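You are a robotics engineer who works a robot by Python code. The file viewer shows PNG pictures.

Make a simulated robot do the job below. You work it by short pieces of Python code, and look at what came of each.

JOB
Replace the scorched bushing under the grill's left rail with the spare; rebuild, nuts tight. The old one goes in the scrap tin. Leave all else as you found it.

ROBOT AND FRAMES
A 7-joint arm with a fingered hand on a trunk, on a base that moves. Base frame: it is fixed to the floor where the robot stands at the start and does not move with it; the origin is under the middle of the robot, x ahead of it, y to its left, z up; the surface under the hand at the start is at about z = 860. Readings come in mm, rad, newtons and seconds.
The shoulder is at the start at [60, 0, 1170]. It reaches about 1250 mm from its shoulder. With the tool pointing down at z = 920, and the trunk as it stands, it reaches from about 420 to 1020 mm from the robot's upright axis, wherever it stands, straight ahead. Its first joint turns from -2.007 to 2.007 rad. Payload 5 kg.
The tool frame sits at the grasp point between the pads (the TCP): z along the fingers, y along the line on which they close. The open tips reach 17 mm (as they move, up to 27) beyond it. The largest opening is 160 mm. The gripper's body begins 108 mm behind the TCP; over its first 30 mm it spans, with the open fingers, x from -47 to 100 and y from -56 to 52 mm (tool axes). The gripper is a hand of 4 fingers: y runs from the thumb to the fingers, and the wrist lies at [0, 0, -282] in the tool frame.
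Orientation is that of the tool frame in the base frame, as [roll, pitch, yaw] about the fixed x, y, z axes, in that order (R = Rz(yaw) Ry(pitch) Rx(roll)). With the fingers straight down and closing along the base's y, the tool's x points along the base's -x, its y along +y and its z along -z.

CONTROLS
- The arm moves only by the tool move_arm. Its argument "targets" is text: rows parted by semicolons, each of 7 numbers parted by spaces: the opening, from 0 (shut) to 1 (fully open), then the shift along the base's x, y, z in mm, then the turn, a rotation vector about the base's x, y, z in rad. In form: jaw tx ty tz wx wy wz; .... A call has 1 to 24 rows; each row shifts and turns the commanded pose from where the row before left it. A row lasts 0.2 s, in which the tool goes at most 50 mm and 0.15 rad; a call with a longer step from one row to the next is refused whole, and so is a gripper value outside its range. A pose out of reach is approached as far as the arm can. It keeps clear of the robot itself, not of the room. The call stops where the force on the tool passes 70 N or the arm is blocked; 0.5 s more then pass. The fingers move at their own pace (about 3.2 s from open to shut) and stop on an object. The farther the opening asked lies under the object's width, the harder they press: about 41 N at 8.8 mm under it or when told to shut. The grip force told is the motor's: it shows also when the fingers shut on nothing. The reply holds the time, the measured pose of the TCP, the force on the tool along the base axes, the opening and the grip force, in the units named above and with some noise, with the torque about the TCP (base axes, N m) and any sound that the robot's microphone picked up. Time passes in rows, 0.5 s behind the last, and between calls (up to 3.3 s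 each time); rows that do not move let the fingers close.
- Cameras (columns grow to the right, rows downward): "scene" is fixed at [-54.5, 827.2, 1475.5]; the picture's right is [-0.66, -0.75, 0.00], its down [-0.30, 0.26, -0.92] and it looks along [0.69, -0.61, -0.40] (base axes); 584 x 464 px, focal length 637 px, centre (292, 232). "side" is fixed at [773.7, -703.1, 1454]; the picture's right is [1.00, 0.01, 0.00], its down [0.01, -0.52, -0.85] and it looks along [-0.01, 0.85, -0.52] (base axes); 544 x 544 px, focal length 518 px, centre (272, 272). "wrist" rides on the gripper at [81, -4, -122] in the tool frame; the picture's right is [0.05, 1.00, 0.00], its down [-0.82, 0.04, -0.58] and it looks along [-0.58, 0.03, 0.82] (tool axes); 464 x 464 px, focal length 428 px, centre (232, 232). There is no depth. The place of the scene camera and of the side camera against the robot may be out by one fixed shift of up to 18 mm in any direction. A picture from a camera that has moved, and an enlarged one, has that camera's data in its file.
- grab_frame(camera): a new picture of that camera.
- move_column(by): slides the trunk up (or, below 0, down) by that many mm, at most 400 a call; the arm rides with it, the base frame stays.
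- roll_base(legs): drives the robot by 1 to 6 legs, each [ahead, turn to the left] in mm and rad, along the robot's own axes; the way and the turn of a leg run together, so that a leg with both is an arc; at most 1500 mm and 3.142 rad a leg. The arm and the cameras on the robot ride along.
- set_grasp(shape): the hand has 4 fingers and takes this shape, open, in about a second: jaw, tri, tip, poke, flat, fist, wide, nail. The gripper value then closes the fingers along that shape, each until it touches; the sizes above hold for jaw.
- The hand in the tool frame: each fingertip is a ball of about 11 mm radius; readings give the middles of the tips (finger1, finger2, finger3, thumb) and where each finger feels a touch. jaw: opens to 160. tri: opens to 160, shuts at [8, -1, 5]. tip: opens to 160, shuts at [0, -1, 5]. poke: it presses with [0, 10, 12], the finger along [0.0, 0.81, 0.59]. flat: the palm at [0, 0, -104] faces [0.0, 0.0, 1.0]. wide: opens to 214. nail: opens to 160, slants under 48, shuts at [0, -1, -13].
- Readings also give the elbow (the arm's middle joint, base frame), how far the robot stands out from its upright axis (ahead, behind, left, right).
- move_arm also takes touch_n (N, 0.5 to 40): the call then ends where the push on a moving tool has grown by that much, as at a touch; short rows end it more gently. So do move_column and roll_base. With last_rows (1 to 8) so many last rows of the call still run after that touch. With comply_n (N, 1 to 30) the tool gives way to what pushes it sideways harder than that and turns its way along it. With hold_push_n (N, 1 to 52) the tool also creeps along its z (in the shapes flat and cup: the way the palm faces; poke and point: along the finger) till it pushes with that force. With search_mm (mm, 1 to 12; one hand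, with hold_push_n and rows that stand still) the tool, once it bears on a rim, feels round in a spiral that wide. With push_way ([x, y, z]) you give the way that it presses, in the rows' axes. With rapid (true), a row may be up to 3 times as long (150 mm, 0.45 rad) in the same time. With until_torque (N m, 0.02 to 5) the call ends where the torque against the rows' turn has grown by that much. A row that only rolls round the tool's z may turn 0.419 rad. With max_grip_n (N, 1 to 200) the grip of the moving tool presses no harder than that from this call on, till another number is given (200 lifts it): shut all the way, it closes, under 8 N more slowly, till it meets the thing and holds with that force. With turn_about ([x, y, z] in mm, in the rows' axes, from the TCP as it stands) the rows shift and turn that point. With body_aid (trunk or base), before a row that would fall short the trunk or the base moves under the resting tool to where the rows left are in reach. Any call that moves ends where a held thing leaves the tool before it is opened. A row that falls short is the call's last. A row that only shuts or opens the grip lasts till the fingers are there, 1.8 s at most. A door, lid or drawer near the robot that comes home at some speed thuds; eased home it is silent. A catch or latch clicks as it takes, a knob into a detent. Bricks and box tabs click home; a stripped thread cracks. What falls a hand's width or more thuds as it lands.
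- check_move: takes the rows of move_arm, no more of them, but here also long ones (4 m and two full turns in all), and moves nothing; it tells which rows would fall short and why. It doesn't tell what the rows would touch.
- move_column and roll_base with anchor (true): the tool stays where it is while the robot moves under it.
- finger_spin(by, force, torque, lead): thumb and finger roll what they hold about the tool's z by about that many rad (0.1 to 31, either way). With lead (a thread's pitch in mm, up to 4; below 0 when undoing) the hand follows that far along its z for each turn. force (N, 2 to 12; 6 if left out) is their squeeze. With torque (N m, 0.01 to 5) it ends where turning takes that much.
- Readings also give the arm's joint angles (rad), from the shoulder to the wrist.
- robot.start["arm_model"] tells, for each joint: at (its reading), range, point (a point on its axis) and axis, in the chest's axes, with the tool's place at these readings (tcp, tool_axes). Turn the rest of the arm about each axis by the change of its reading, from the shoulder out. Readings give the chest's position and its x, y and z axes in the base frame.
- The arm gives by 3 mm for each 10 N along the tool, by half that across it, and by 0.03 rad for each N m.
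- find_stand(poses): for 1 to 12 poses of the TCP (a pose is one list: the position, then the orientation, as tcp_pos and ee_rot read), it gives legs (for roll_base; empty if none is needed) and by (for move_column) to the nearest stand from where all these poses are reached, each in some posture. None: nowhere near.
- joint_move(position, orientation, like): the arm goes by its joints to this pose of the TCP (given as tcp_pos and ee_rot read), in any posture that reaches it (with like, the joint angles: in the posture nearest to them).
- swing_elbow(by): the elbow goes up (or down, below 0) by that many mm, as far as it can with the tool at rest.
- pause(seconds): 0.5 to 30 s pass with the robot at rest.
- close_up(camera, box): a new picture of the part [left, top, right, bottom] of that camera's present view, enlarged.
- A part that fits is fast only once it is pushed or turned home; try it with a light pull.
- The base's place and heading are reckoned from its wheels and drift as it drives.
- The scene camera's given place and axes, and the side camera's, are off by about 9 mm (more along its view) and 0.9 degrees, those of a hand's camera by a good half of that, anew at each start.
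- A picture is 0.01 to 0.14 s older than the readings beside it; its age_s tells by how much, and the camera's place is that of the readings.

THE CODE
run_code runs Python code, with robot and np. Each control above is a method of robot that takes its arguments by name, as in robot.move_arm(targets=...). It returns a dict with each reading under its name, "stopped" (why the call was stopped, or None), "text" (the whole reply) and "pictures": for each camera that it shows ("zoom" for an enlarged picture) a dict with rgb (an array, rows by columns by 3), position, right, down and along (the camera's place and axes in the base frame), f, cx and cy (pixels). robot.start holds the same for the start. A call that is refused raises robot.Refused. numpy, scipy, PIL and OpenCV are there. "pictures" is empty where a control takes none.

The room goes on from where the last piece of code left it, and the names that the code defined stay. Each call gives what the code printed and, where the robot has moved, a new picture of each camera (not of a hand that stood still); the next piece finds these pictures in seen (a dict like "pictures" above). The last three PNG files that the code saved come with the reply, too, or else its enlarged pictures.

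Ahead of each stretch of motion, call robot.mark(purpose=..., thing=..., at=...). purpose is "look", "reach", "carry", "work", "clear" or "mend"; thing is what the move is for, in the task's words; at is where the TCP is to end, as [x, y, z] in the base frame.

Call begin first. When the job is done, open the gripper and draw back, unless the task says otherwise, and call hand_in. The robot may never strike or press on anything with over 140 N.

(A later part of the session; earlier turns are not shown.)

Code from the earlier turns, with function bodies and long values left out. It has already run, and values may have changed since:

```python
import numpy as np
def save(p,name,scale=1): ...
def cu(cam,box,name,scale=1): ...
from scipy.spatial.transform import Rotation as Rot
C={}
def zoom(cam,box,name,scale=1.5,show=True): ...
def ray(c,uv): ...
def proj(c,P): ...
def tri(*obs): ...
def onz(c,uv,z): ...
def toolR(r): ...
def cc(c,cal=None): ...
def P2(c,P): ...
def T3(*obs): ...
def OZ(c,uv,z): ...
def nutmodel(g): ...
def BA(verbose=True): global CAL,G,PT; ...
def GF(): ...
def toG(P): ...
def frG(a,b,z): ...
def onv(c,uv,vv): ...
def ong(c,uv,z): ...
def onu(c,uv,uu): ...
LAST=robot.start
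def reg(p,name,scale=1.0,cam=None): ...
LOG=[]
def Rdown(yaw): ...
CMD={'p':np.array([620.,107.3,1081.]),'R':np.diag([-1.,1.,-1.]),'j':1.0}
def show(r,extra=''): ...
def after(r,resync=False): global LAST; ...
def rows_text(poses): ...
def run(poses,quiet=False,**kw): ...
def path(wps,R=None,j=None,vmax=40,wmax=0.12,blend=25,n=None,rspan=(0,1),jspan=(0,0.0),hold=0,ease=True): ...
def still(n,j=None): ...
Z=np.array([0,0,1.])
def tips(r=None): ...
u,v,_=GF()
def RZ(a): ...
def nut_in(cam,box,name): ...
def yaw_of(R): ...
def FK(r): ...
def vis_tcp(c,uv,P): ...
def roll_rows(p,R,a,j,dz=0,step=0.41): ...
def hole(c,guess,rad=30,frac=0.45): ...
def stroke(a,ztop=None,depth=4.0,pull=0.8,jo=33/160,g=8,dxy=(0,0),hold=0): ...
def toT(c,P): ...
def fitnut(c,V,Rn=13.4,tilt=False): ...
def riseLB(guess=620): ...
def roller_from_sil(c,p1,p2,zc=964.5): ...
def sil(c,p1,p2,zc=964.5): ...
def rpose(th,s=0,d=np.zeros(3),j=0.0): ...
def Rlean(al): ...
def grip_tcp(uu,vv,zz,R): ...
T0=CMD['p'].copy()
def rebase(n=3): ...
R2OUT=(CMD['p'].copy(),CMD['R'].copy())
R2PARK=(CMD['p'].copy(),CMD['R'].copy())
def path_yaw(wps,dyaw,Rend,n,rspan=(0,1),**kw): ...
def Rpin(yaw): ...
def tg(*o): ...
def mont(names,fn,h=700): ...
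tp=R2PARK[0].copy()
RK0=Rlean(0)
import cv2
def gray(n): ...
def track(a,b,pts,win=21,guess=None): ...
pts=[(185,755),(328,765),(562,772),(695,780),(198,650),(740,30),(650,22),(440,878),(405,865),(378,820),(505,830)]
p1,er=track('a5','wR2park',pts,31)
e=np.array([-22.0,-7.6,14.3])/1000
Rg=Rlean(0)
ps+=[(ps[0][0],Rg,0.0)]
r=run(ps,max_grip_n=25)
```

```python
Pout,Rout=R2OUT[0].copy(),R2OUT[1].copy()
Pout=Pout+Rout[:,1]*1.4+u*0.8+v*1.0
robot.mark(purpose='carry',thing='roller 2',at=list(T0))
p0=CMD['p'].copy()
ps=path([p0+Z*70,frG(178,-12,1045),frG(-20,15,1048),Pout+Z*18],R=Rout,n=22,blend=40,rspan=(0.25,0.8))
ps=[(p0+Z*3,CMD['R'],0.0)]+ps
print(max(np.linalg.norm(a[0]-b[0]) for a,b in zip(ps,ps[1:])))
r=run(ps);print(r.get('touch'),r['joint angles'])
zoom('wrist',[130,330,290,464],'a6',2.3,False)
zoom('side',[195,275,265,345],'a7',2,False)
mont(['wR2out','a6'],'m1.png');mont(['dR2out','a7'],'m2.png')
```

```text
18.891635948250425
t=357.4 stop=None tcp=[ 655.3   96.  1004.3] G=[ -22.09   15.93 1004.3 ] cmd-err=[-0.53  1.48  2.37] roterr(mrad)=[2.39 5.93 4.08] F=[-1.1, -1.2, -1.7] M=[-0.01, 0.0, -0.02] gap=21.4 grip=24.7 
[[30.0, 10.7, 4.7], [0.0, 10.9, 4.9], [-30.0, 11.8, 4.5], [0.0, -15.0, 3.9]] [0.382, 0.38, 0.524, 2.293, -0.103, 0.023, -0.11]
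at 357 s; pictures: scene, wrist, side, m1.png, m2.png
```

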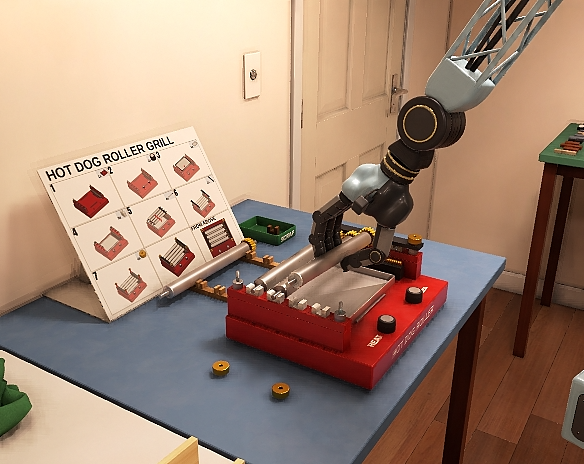

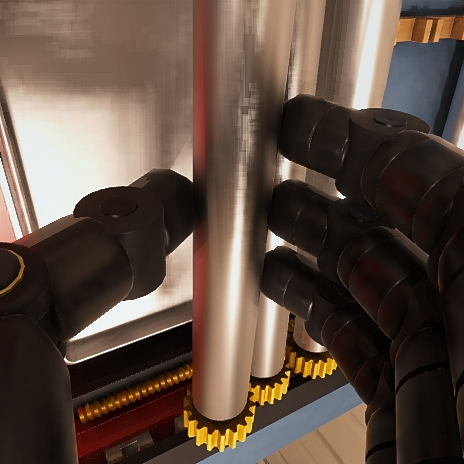

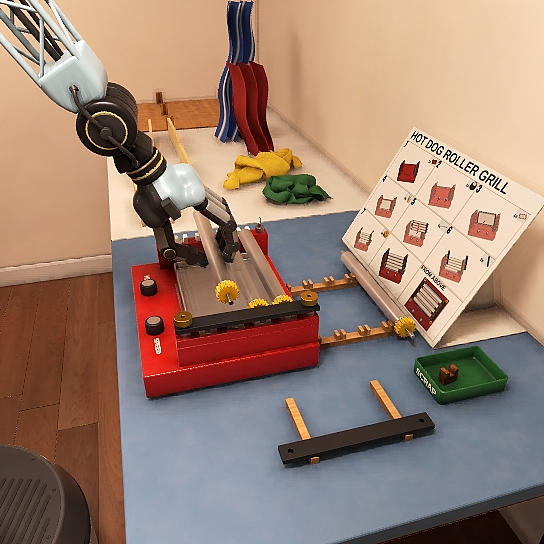

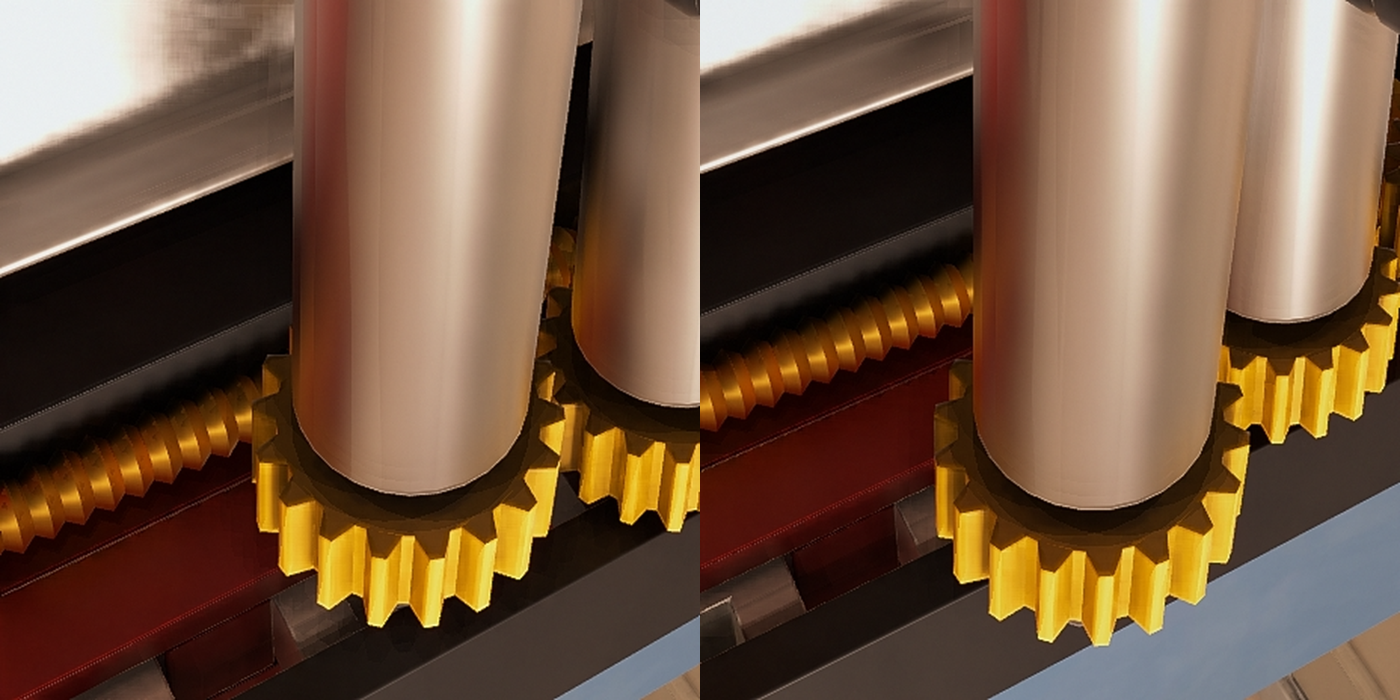

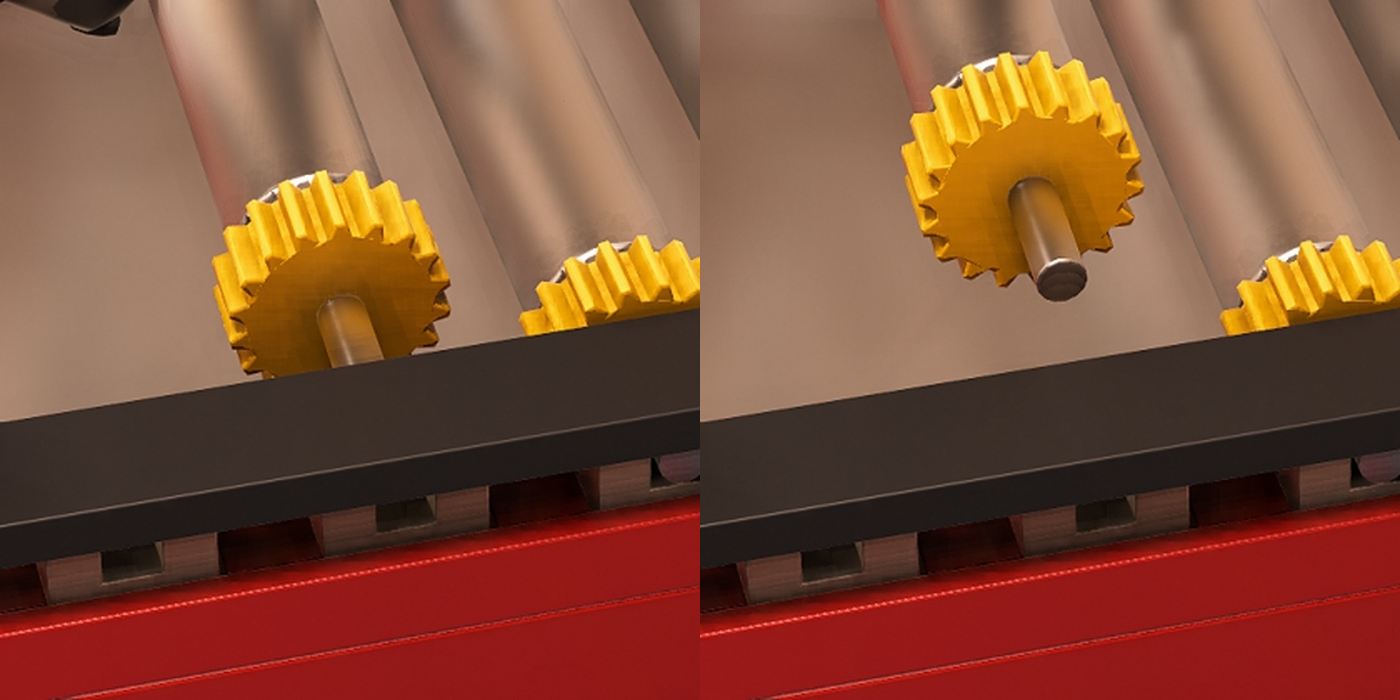

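```python
zoom('scene',[255,255,345,326],'a8',2,False)
zoom('scene',[335,215,405,271],'a9',2,False)
mont(['sR2outL','a8'],'m1.png',600);mont(['sR2out','a9'],'m2.png',600)
C['a7']['im'].save('a7.png')
print(C['sR2outL']['im'].size,C['a8']['im'].size)
```

```text
(1168, 928) (1168, 928)
at 357 s; pictures: m1.png, m2.png, a7.png
```

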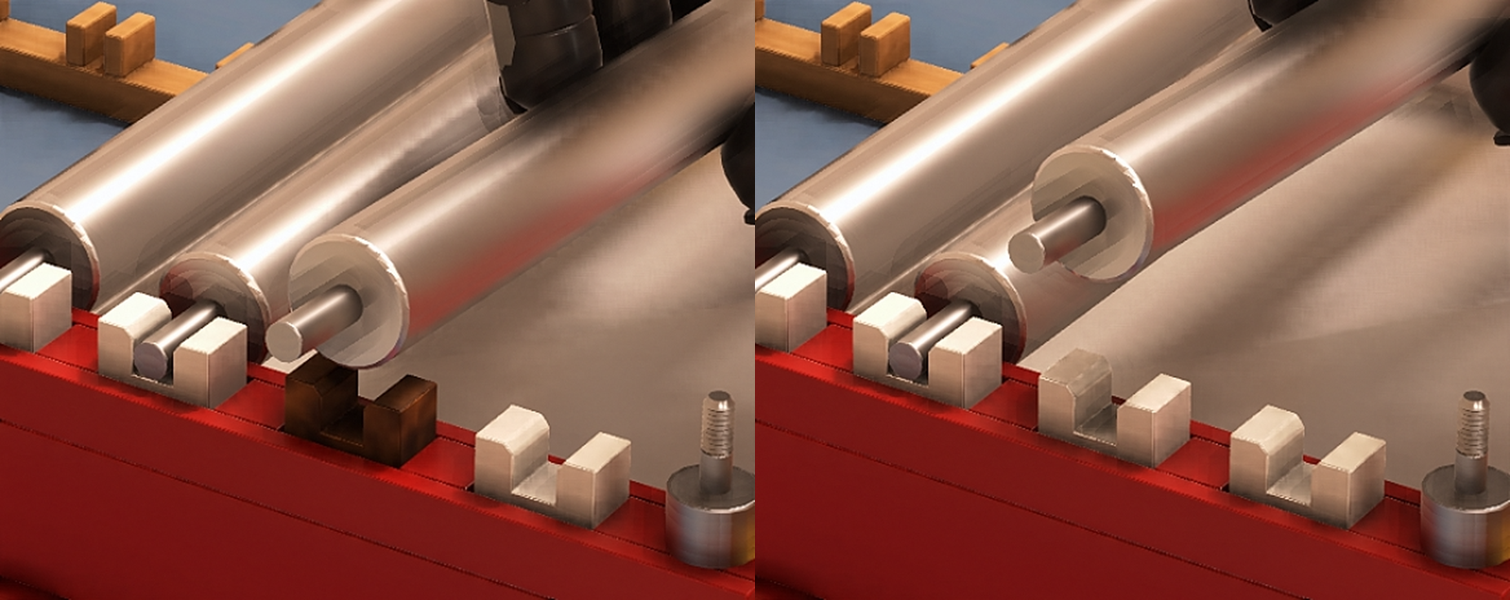

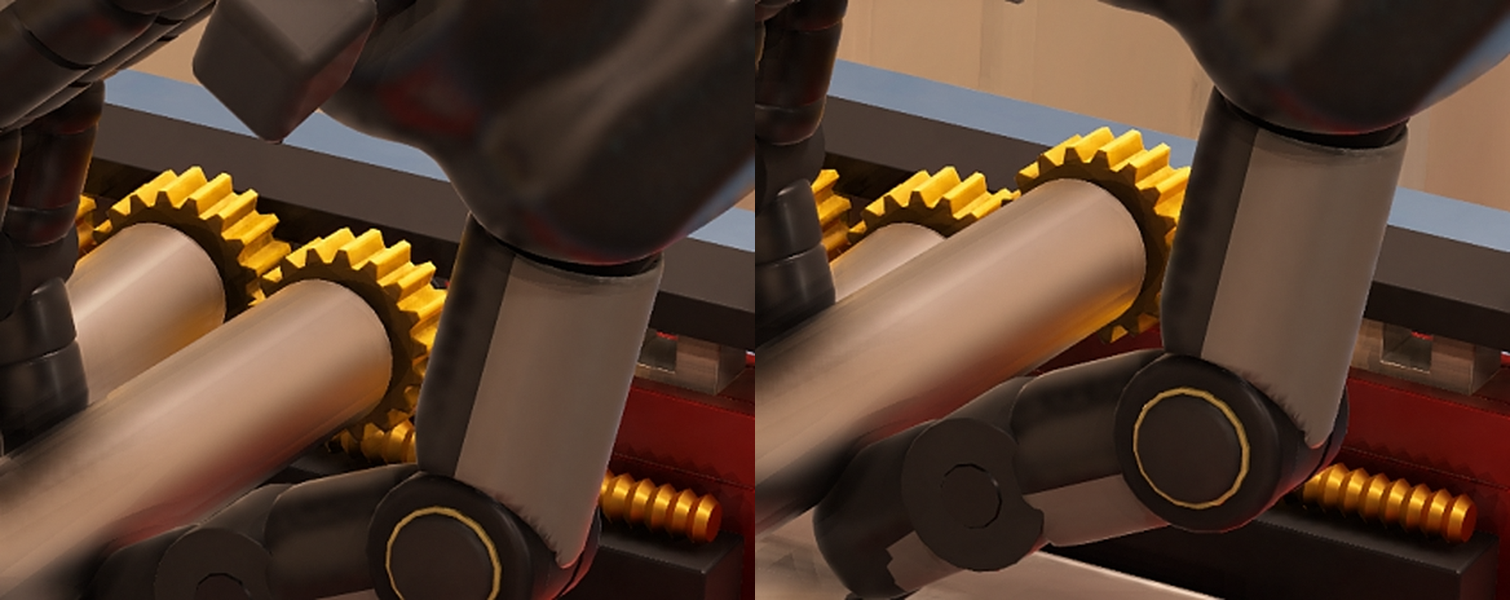

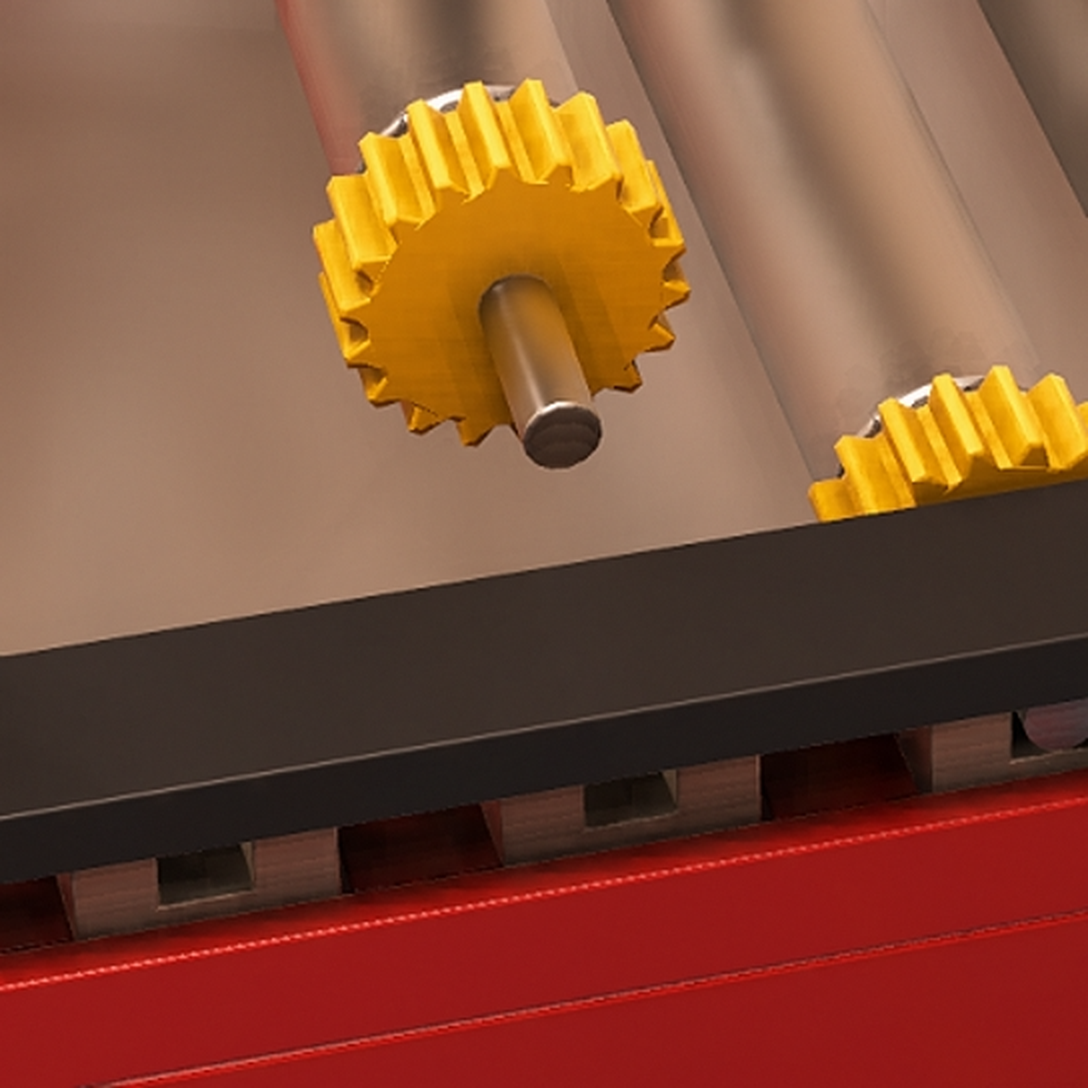

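```python
from scipy.optimize import least_squares as lsq
def disp(P,obs):
    "obs: (cam_ref, P_ref(optional offset), pixel shift)"
    def f(d): return np.concatenate([(P2(c,Q+d[0]*u+d[1]*v+d[2]*Z)-P2(c,Q))-np.array(s) for c,Q,s in obs])
    s=lsq(f,[0,0,0]);return s.x.round(2),s.fun.round(1)
root_ref=onv('dR2out',(534,492),-111.5);print('root ref',root_ref)
k=928/600
Q=frG(*root_ref)
print(disp(Q,[('dR2out',Q,(519-534,308-492)),('sR2out',Q+v*13+Z*8,(-1.5*k,-100*k))]))
print('slot',onv('a7',(586,826),-156.9),onv('a7',(678,815),-156.9))
print('slot1',onv('a7',(160,905),-156.9),onv('a7',(253,890),-156.9))
print('slot3',onv('a7',(1012,758),-156.9))
for vv in (-110,-111.5,-113): print(onv('a7',(519,308),vv),onv('a7',(561,436),vv-21.5))
for vv in (180,182,184): print(onv('sR2outL',(285*k,342*k),vv),onv('a8',(271*k,253*k),vv))
print('r3 left tip',onv('a8',((905-755)*k,360*k),156.6))
```

```text
root ref [ -21.34 -111.5   969.63]
(array([ 0.01,  3.24, 20.51]), array([-0.1,  0.1, -0.1, -0.1]))
slot [ -26.22 -156.9   961.31] [ -17.   -156.9   960.72]
slot1 [ -68.36 -156.9   960.65] [ -59.27 -156.9   960.52]
slot3 [  16.97 -156.9   960.63]
[ -21.64 -110.    991.32] [ -22.03 -131.5   990.  ]
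[ -21.91 -111.5   992.33] [ -22.32 -133.    991.05]
[ -22.19 -113.    993.35] [ -22.6 -134.5  992.1]
[-22.88 180.   992.67] [ -19.62  180.   1010.28]
[-24.13 182.   993.93] [ -20.88  182.   1011.5 ]
[-25.38 184.   995.2 ] [ -22.13  184.   1012.72]
r3 left tip [ 22.75 156.6  964.72]
at 357 s; pictures: none, as the robot has not moved
```

```python
ps=path([CMD['p']-Z*20.5-v*2.5],n=6)
r=run(ps)
def chk2():
    zoom('side',[195,275,265,345],'a7',2,True)
    zoom('scene',[335,215,405,271],'a9',2,False)
    zoom('wrist',[130,330,290,464],'a6',2.3,False)
    mont(['sR2out','a9'],'m2.png',600);mont(['wR2out','a6'],'m1.png')
chk2()
```

```text
t=358.9 stop=None tcp=[655.3  92.7 983.1] G=[-23.03  12.77 983.1 ] cmd-err=[-1.25  0.57  1.67] roterr(mrad)=[-3.84 -1.13 -4.32] F=[0.8, 0.2, -2.4] M=[-0.03, -0.04, 0.01] gap=21.2 grip=25.0
at 359 s; pictures: scene, wrist, side, a7.png, m2.png, m1.png
```

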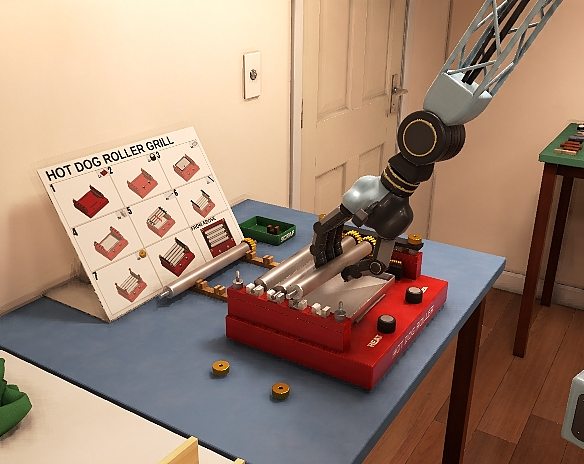

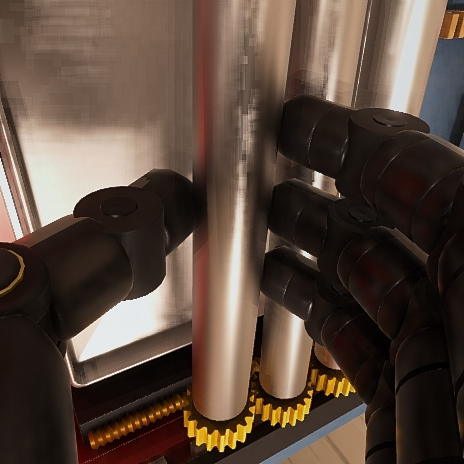

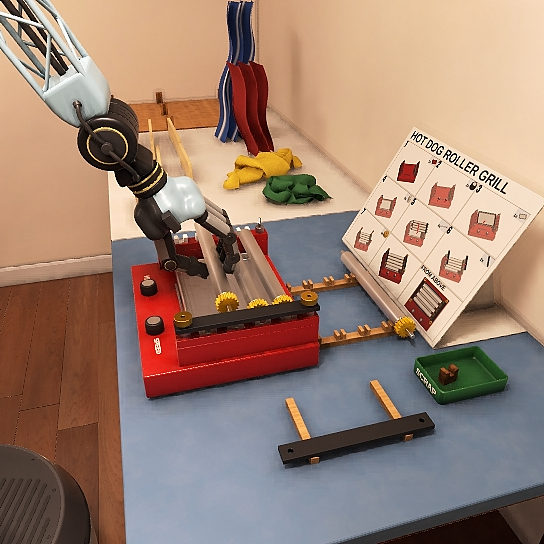

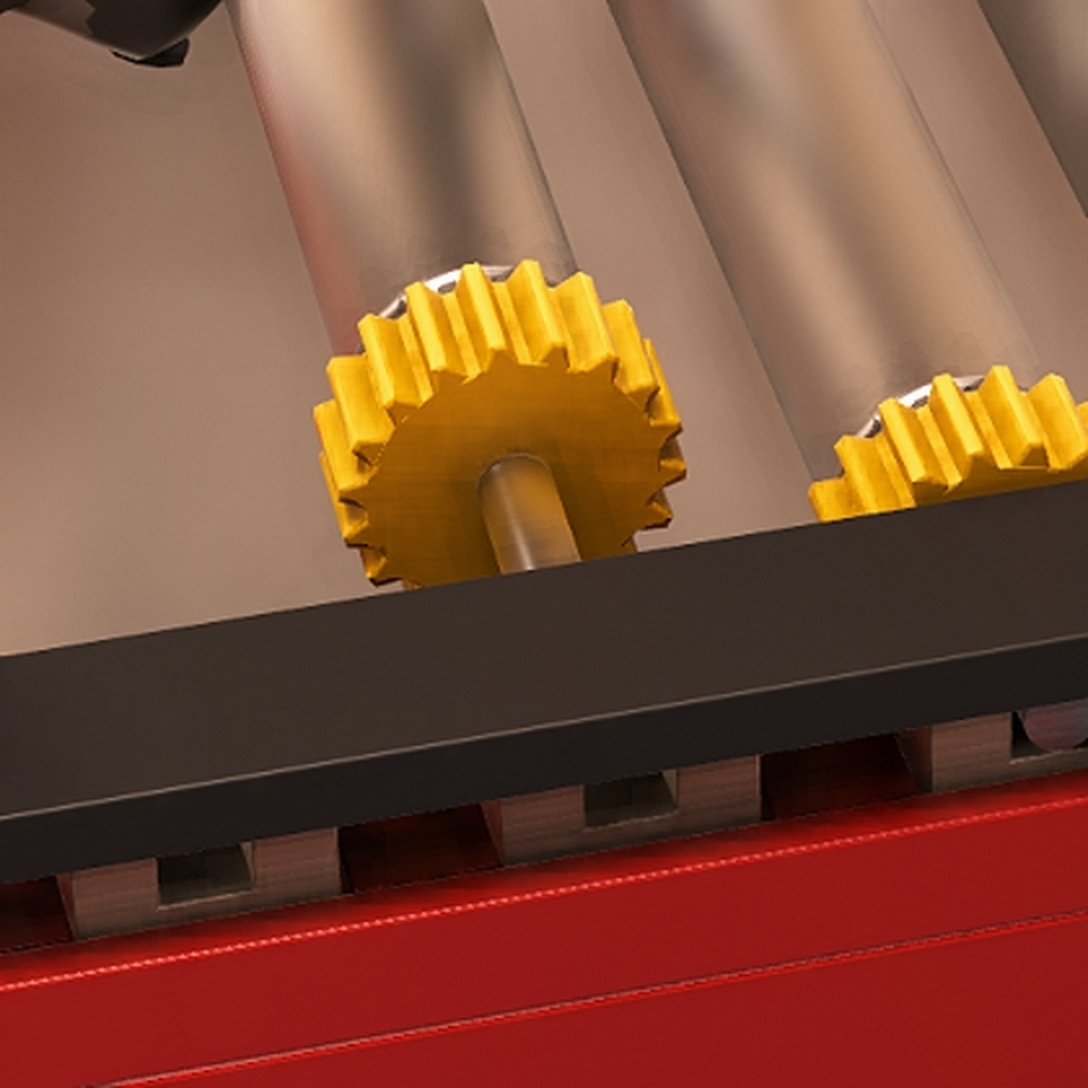

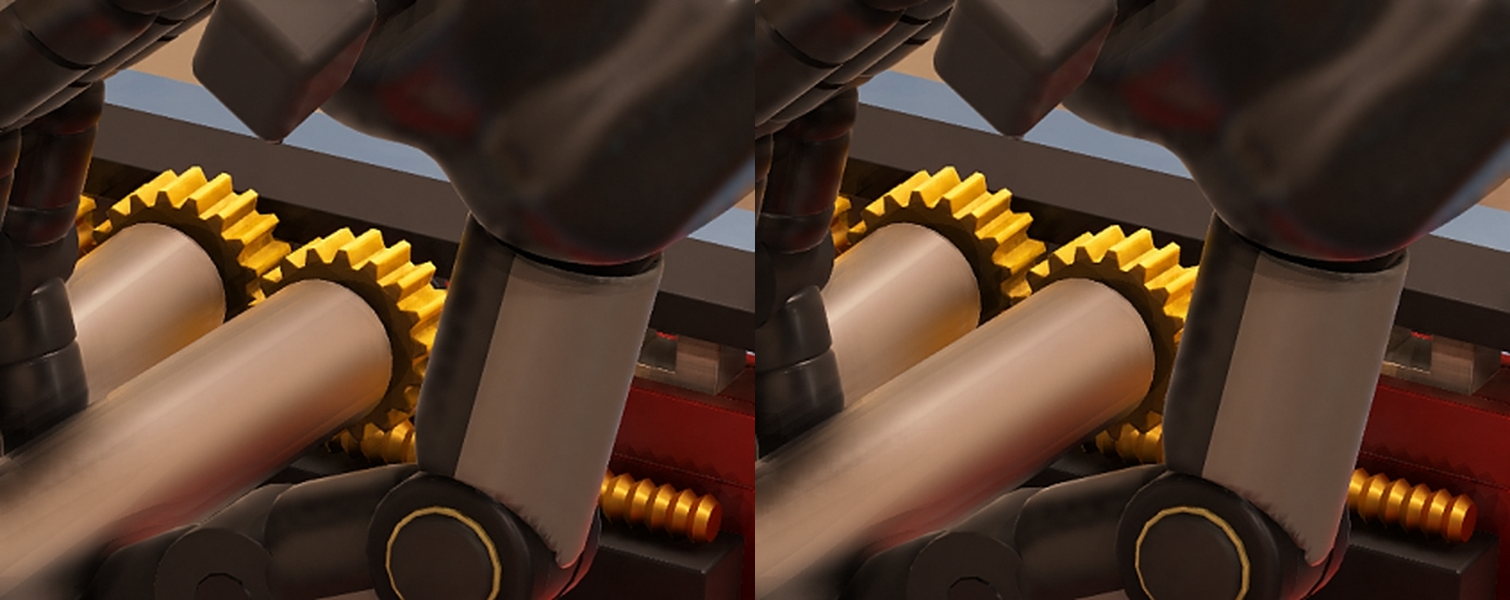

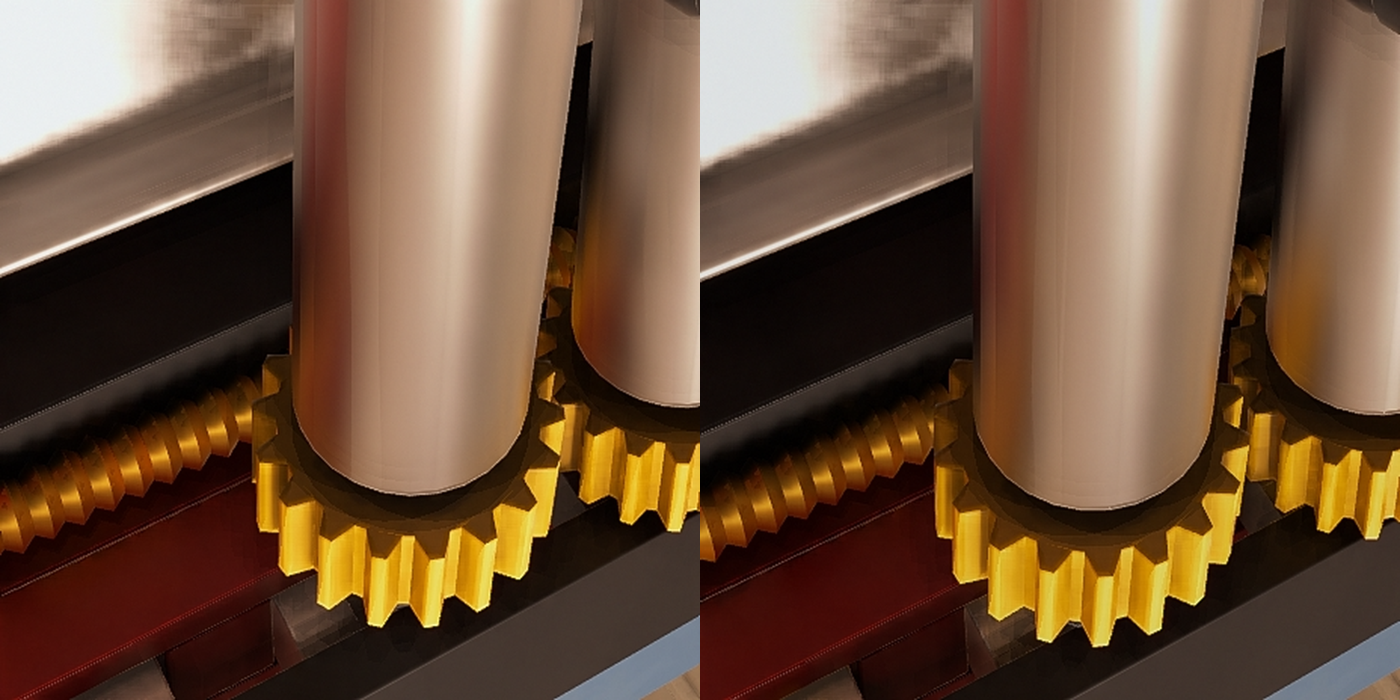

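```python
print(disp(Q,[('dR2out',Q,(516-534,489-492)),('sR2out',Q+v*13+Z*8,(9*k,-0.5*k))]))
print(LAST['joint angles'])
zoom('scene',[255,255,345,326],'a8',2,True)
zoom('side',[165,195,235,265],'a10',2,True)
for l in LOG[-30:-24]: print(toG(l['tcp_pos']),l['joint angles'])
```

```text
(array([-1.82,  0.17,  0.6 ]), array([-0.,  0., -0., -0.]))
[0.319, 0.412, 0.452, 2.304, -0.101, -0.035, -0.11]
[-24.61  -8.57 971.  ] [0.176, 0.412, 0.278, 2.313, -0.084, -0.084, -0.155]
[-24.22 -10.05 967.5 ] [0.18, 0.414, 0.279, 2.311, -0.086, -0.082, -0.155]
[-24.13 -11.85 979.2 ] [0.414, 0.433, 0.501, 2.297, -0.133, -0.03, -0.141]
[-23.93  13.25 983.4 ] [0.33, 0.408, 0.461, 2.309, -0.099, -0.037, -0.117]
[ -24.4    14.12 1008.4 ] [0.379, 0.363, 0.518, 2.3, -0.096, 0.021, -0.11]
[194.45 -18.75 911.8 ] [0.021, 0.955, 0.307, 1.279, -0.307, 0.955, 0.047]
at 359 s; pictures: a8.png, a10.png
```

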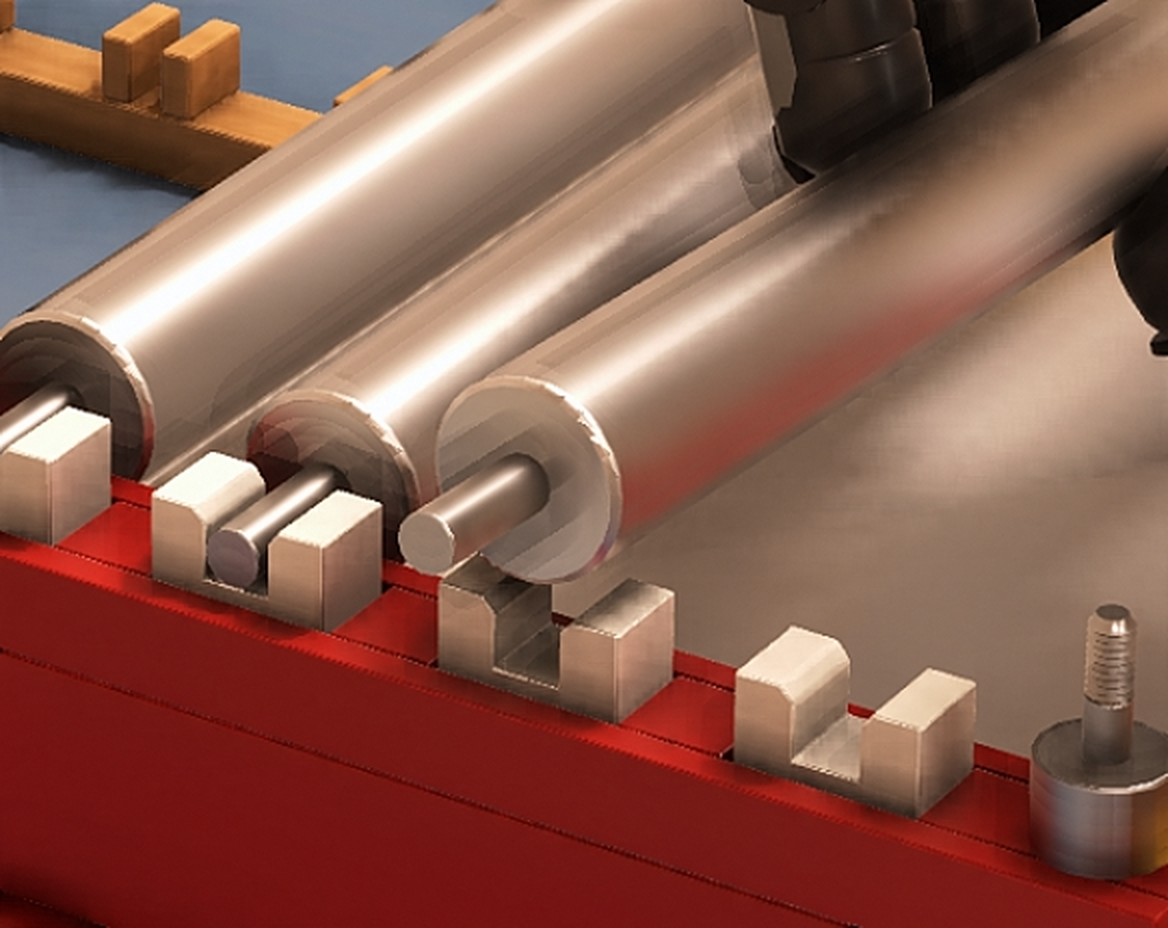

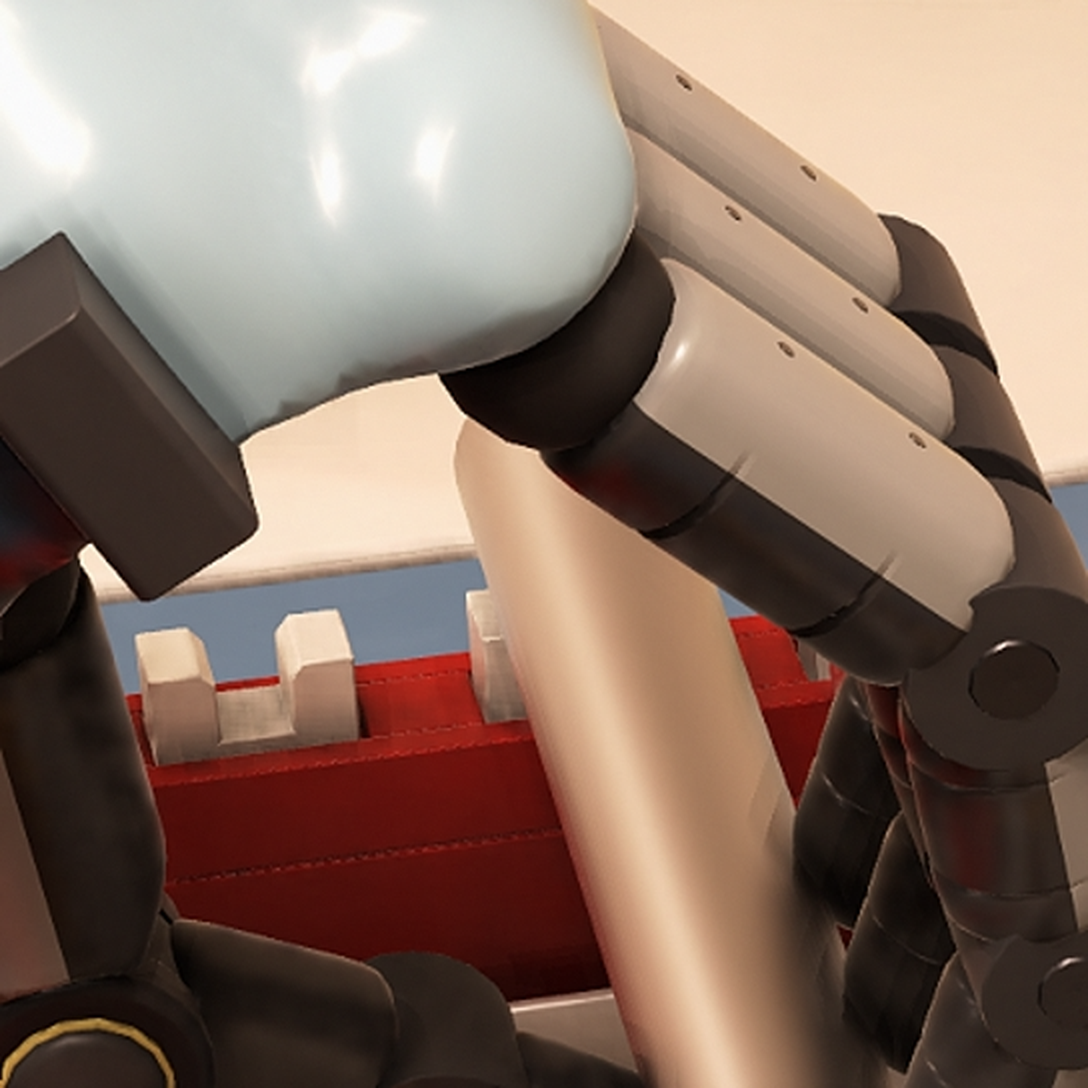

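```python
print(onv('a8',(427,542),181.5),onv('sR2outL',(441,529),181.5))
def adj(dR,dL,vR=-133,vL=180):
    """new pose from wanted shifts (u,z) of the right and left axle tips"""
    g=toG(CMD['p']);f=(g[1]-vR)/(vL-vR)
    d=np.array(dR)*(1-f)+np.array(dL)*f
    yaw=(dR[0]-dL[0])/(vL-vR);tilt=(dL[1]-dR[1])/(vL-vR)
    return CMD['p']+u*d[0]+Z*d[1],Rot.from_rotvec(Z*yaw+u*tilt).as_matrix()@CMD['R']
p,R=adj((1.9,-1.5),(-0.3,1.0))
ax=-(v*np.cos(0.075)+Z*np.sin(0.075))
r=run(path([p+ax*3.5],R=R,n=3))
chk2()
```

```text
[-21.88 181.5  991.28] [-23.84 181.5  993.62]
t=359.8 stop=None tcp=[658.   90.7 982.4] G=[-21.02  10.08 982.4 ] cmd-err=[-0.39  1.66  1.57] roterr(mrad)=[-0.95 -0.26 -0.35] F=[-0.4, 2.0, -1.7] M=[-0.03, 0.02, 0.02] gap=21.2 grip=24.5
at 360 s; pictures: scene, wrist, side, a7.png, m2.png, m1.png
```

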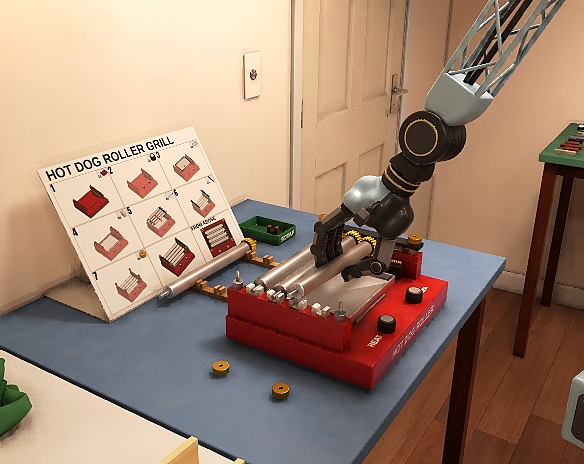

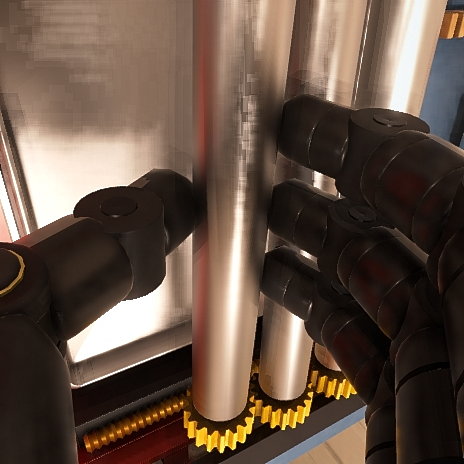

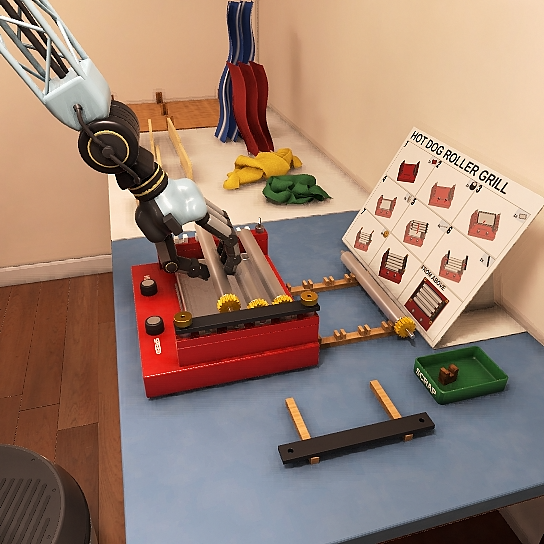

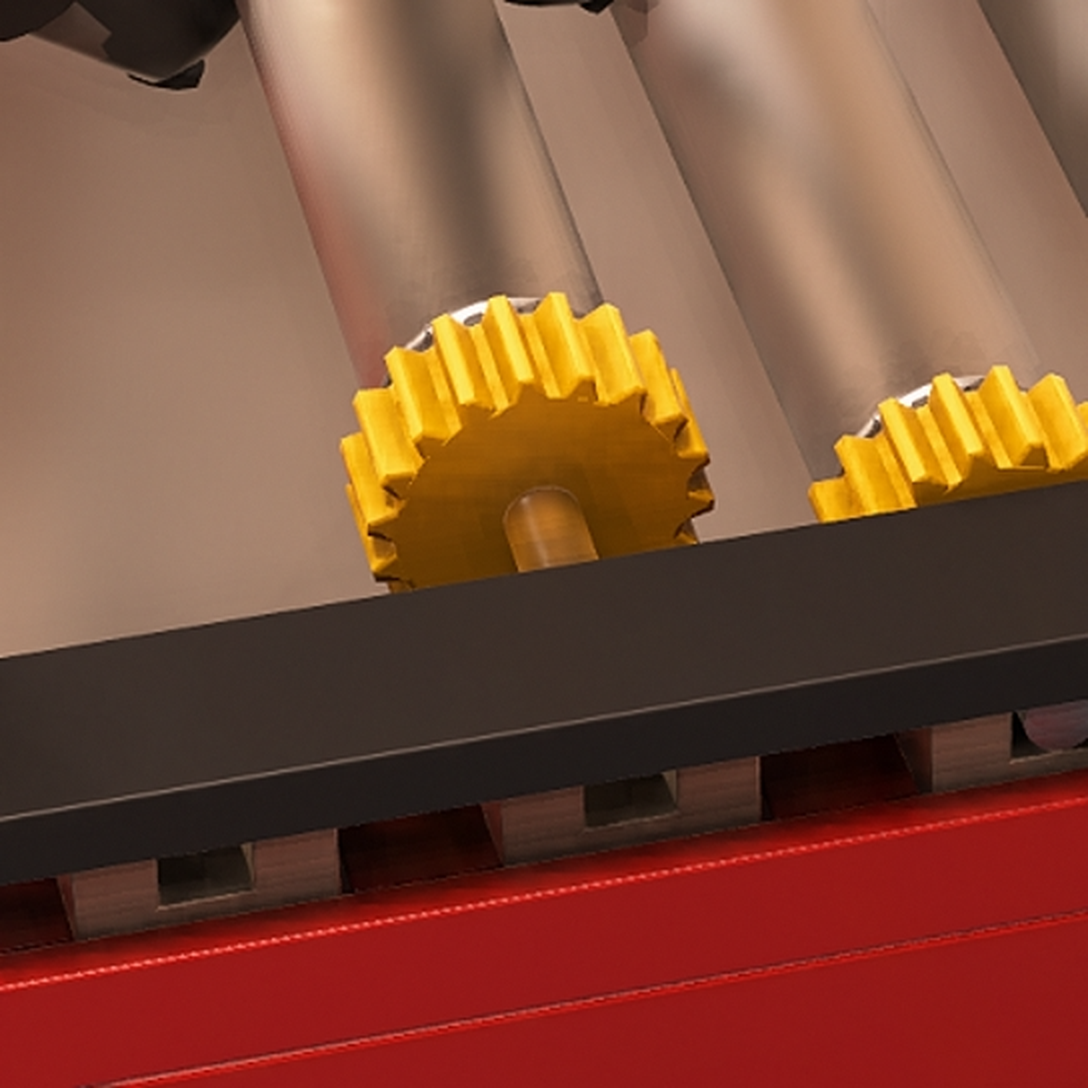

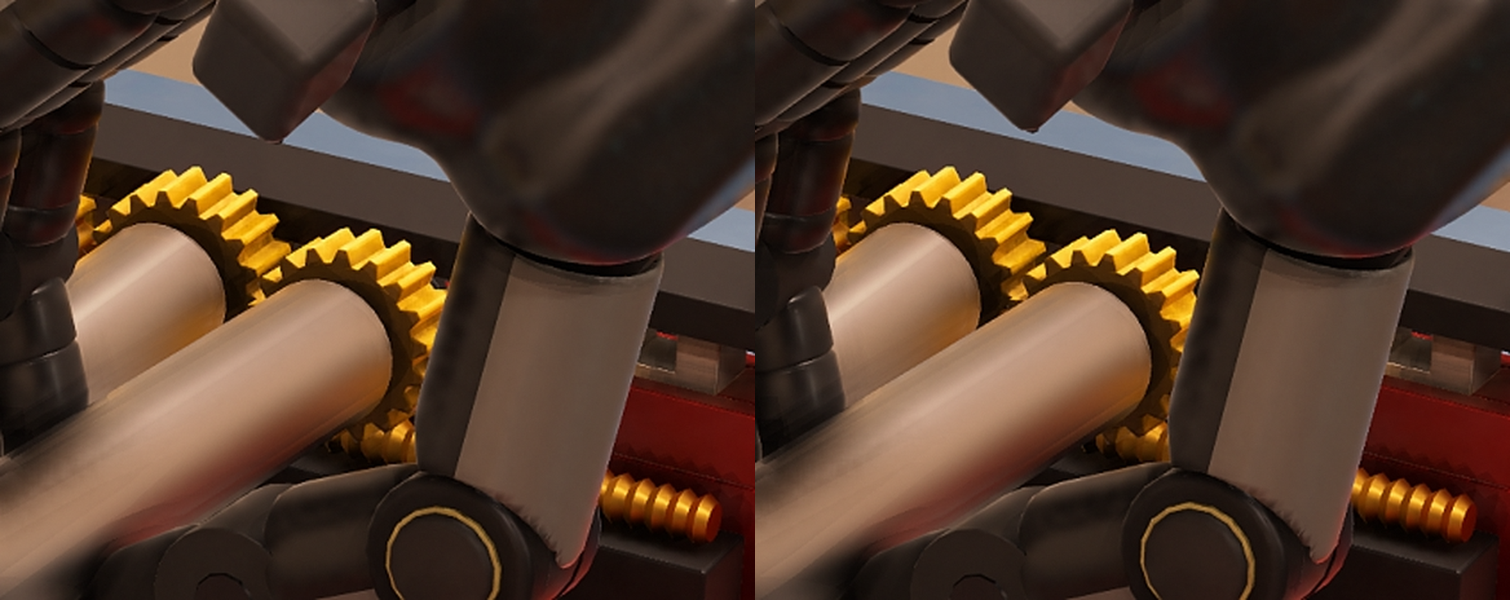

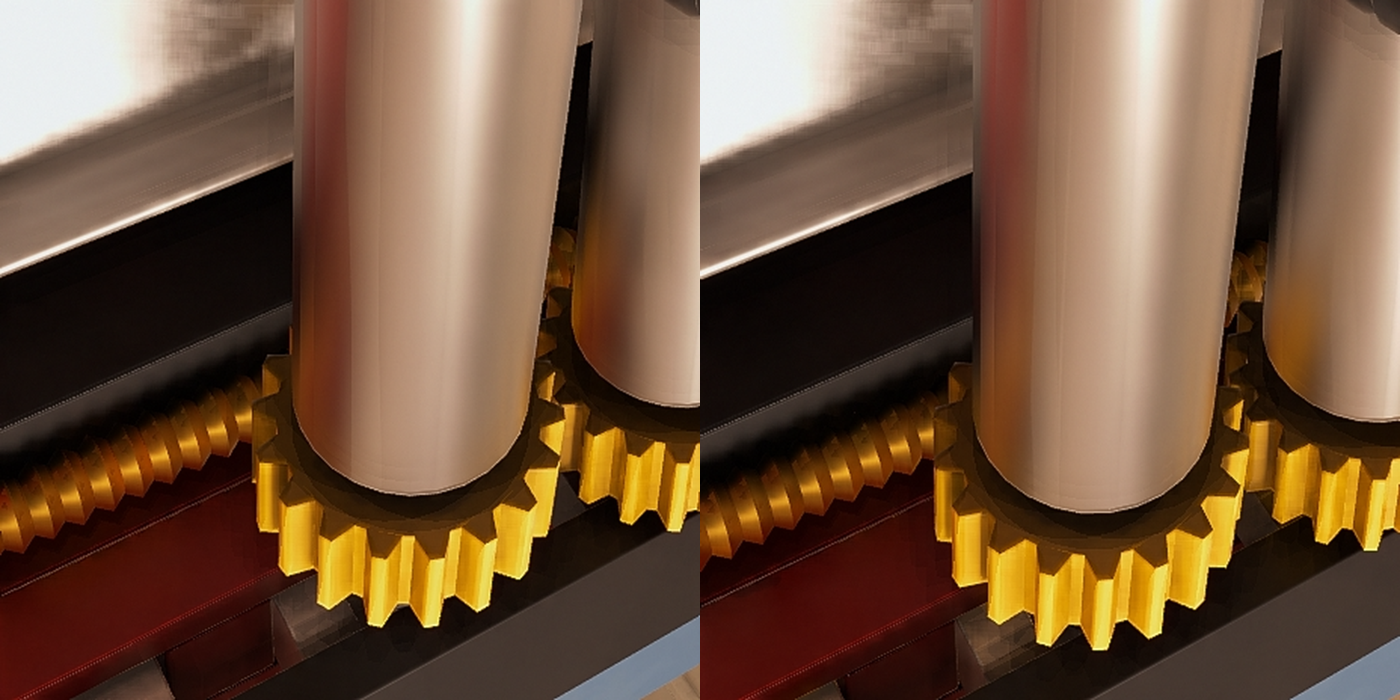

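```python
d,_=disp(Q,[('dR2out',Q,(543-534,523-492)),('sR2out',Q+v*13+Z*8,(4*k,2.5*k))]);print(d,root_ref+d)
def trk(a,b,pts,win=41):
    p1,er=track(a,b,pts,win);return (p1-np.array(pts)).round(1)
print(trk('sR2out','a9',[(500,432),(590,480),(604,550),(585,610)]))
zoom('scene',[255,255,345,326],'a8',2,True)
zoom('wrist',[0,0,464,464],'a5',2,True)
```

```text
[ 0.35 -2.98 -1.79] [ -20.99 -114.48  967.84]
[[5.5 3.3]
 [7.6 5.4]
 [5.7 1.3]
 [5.7 4.3]]
at 360 s; pictures: a8.png, a5.png
```

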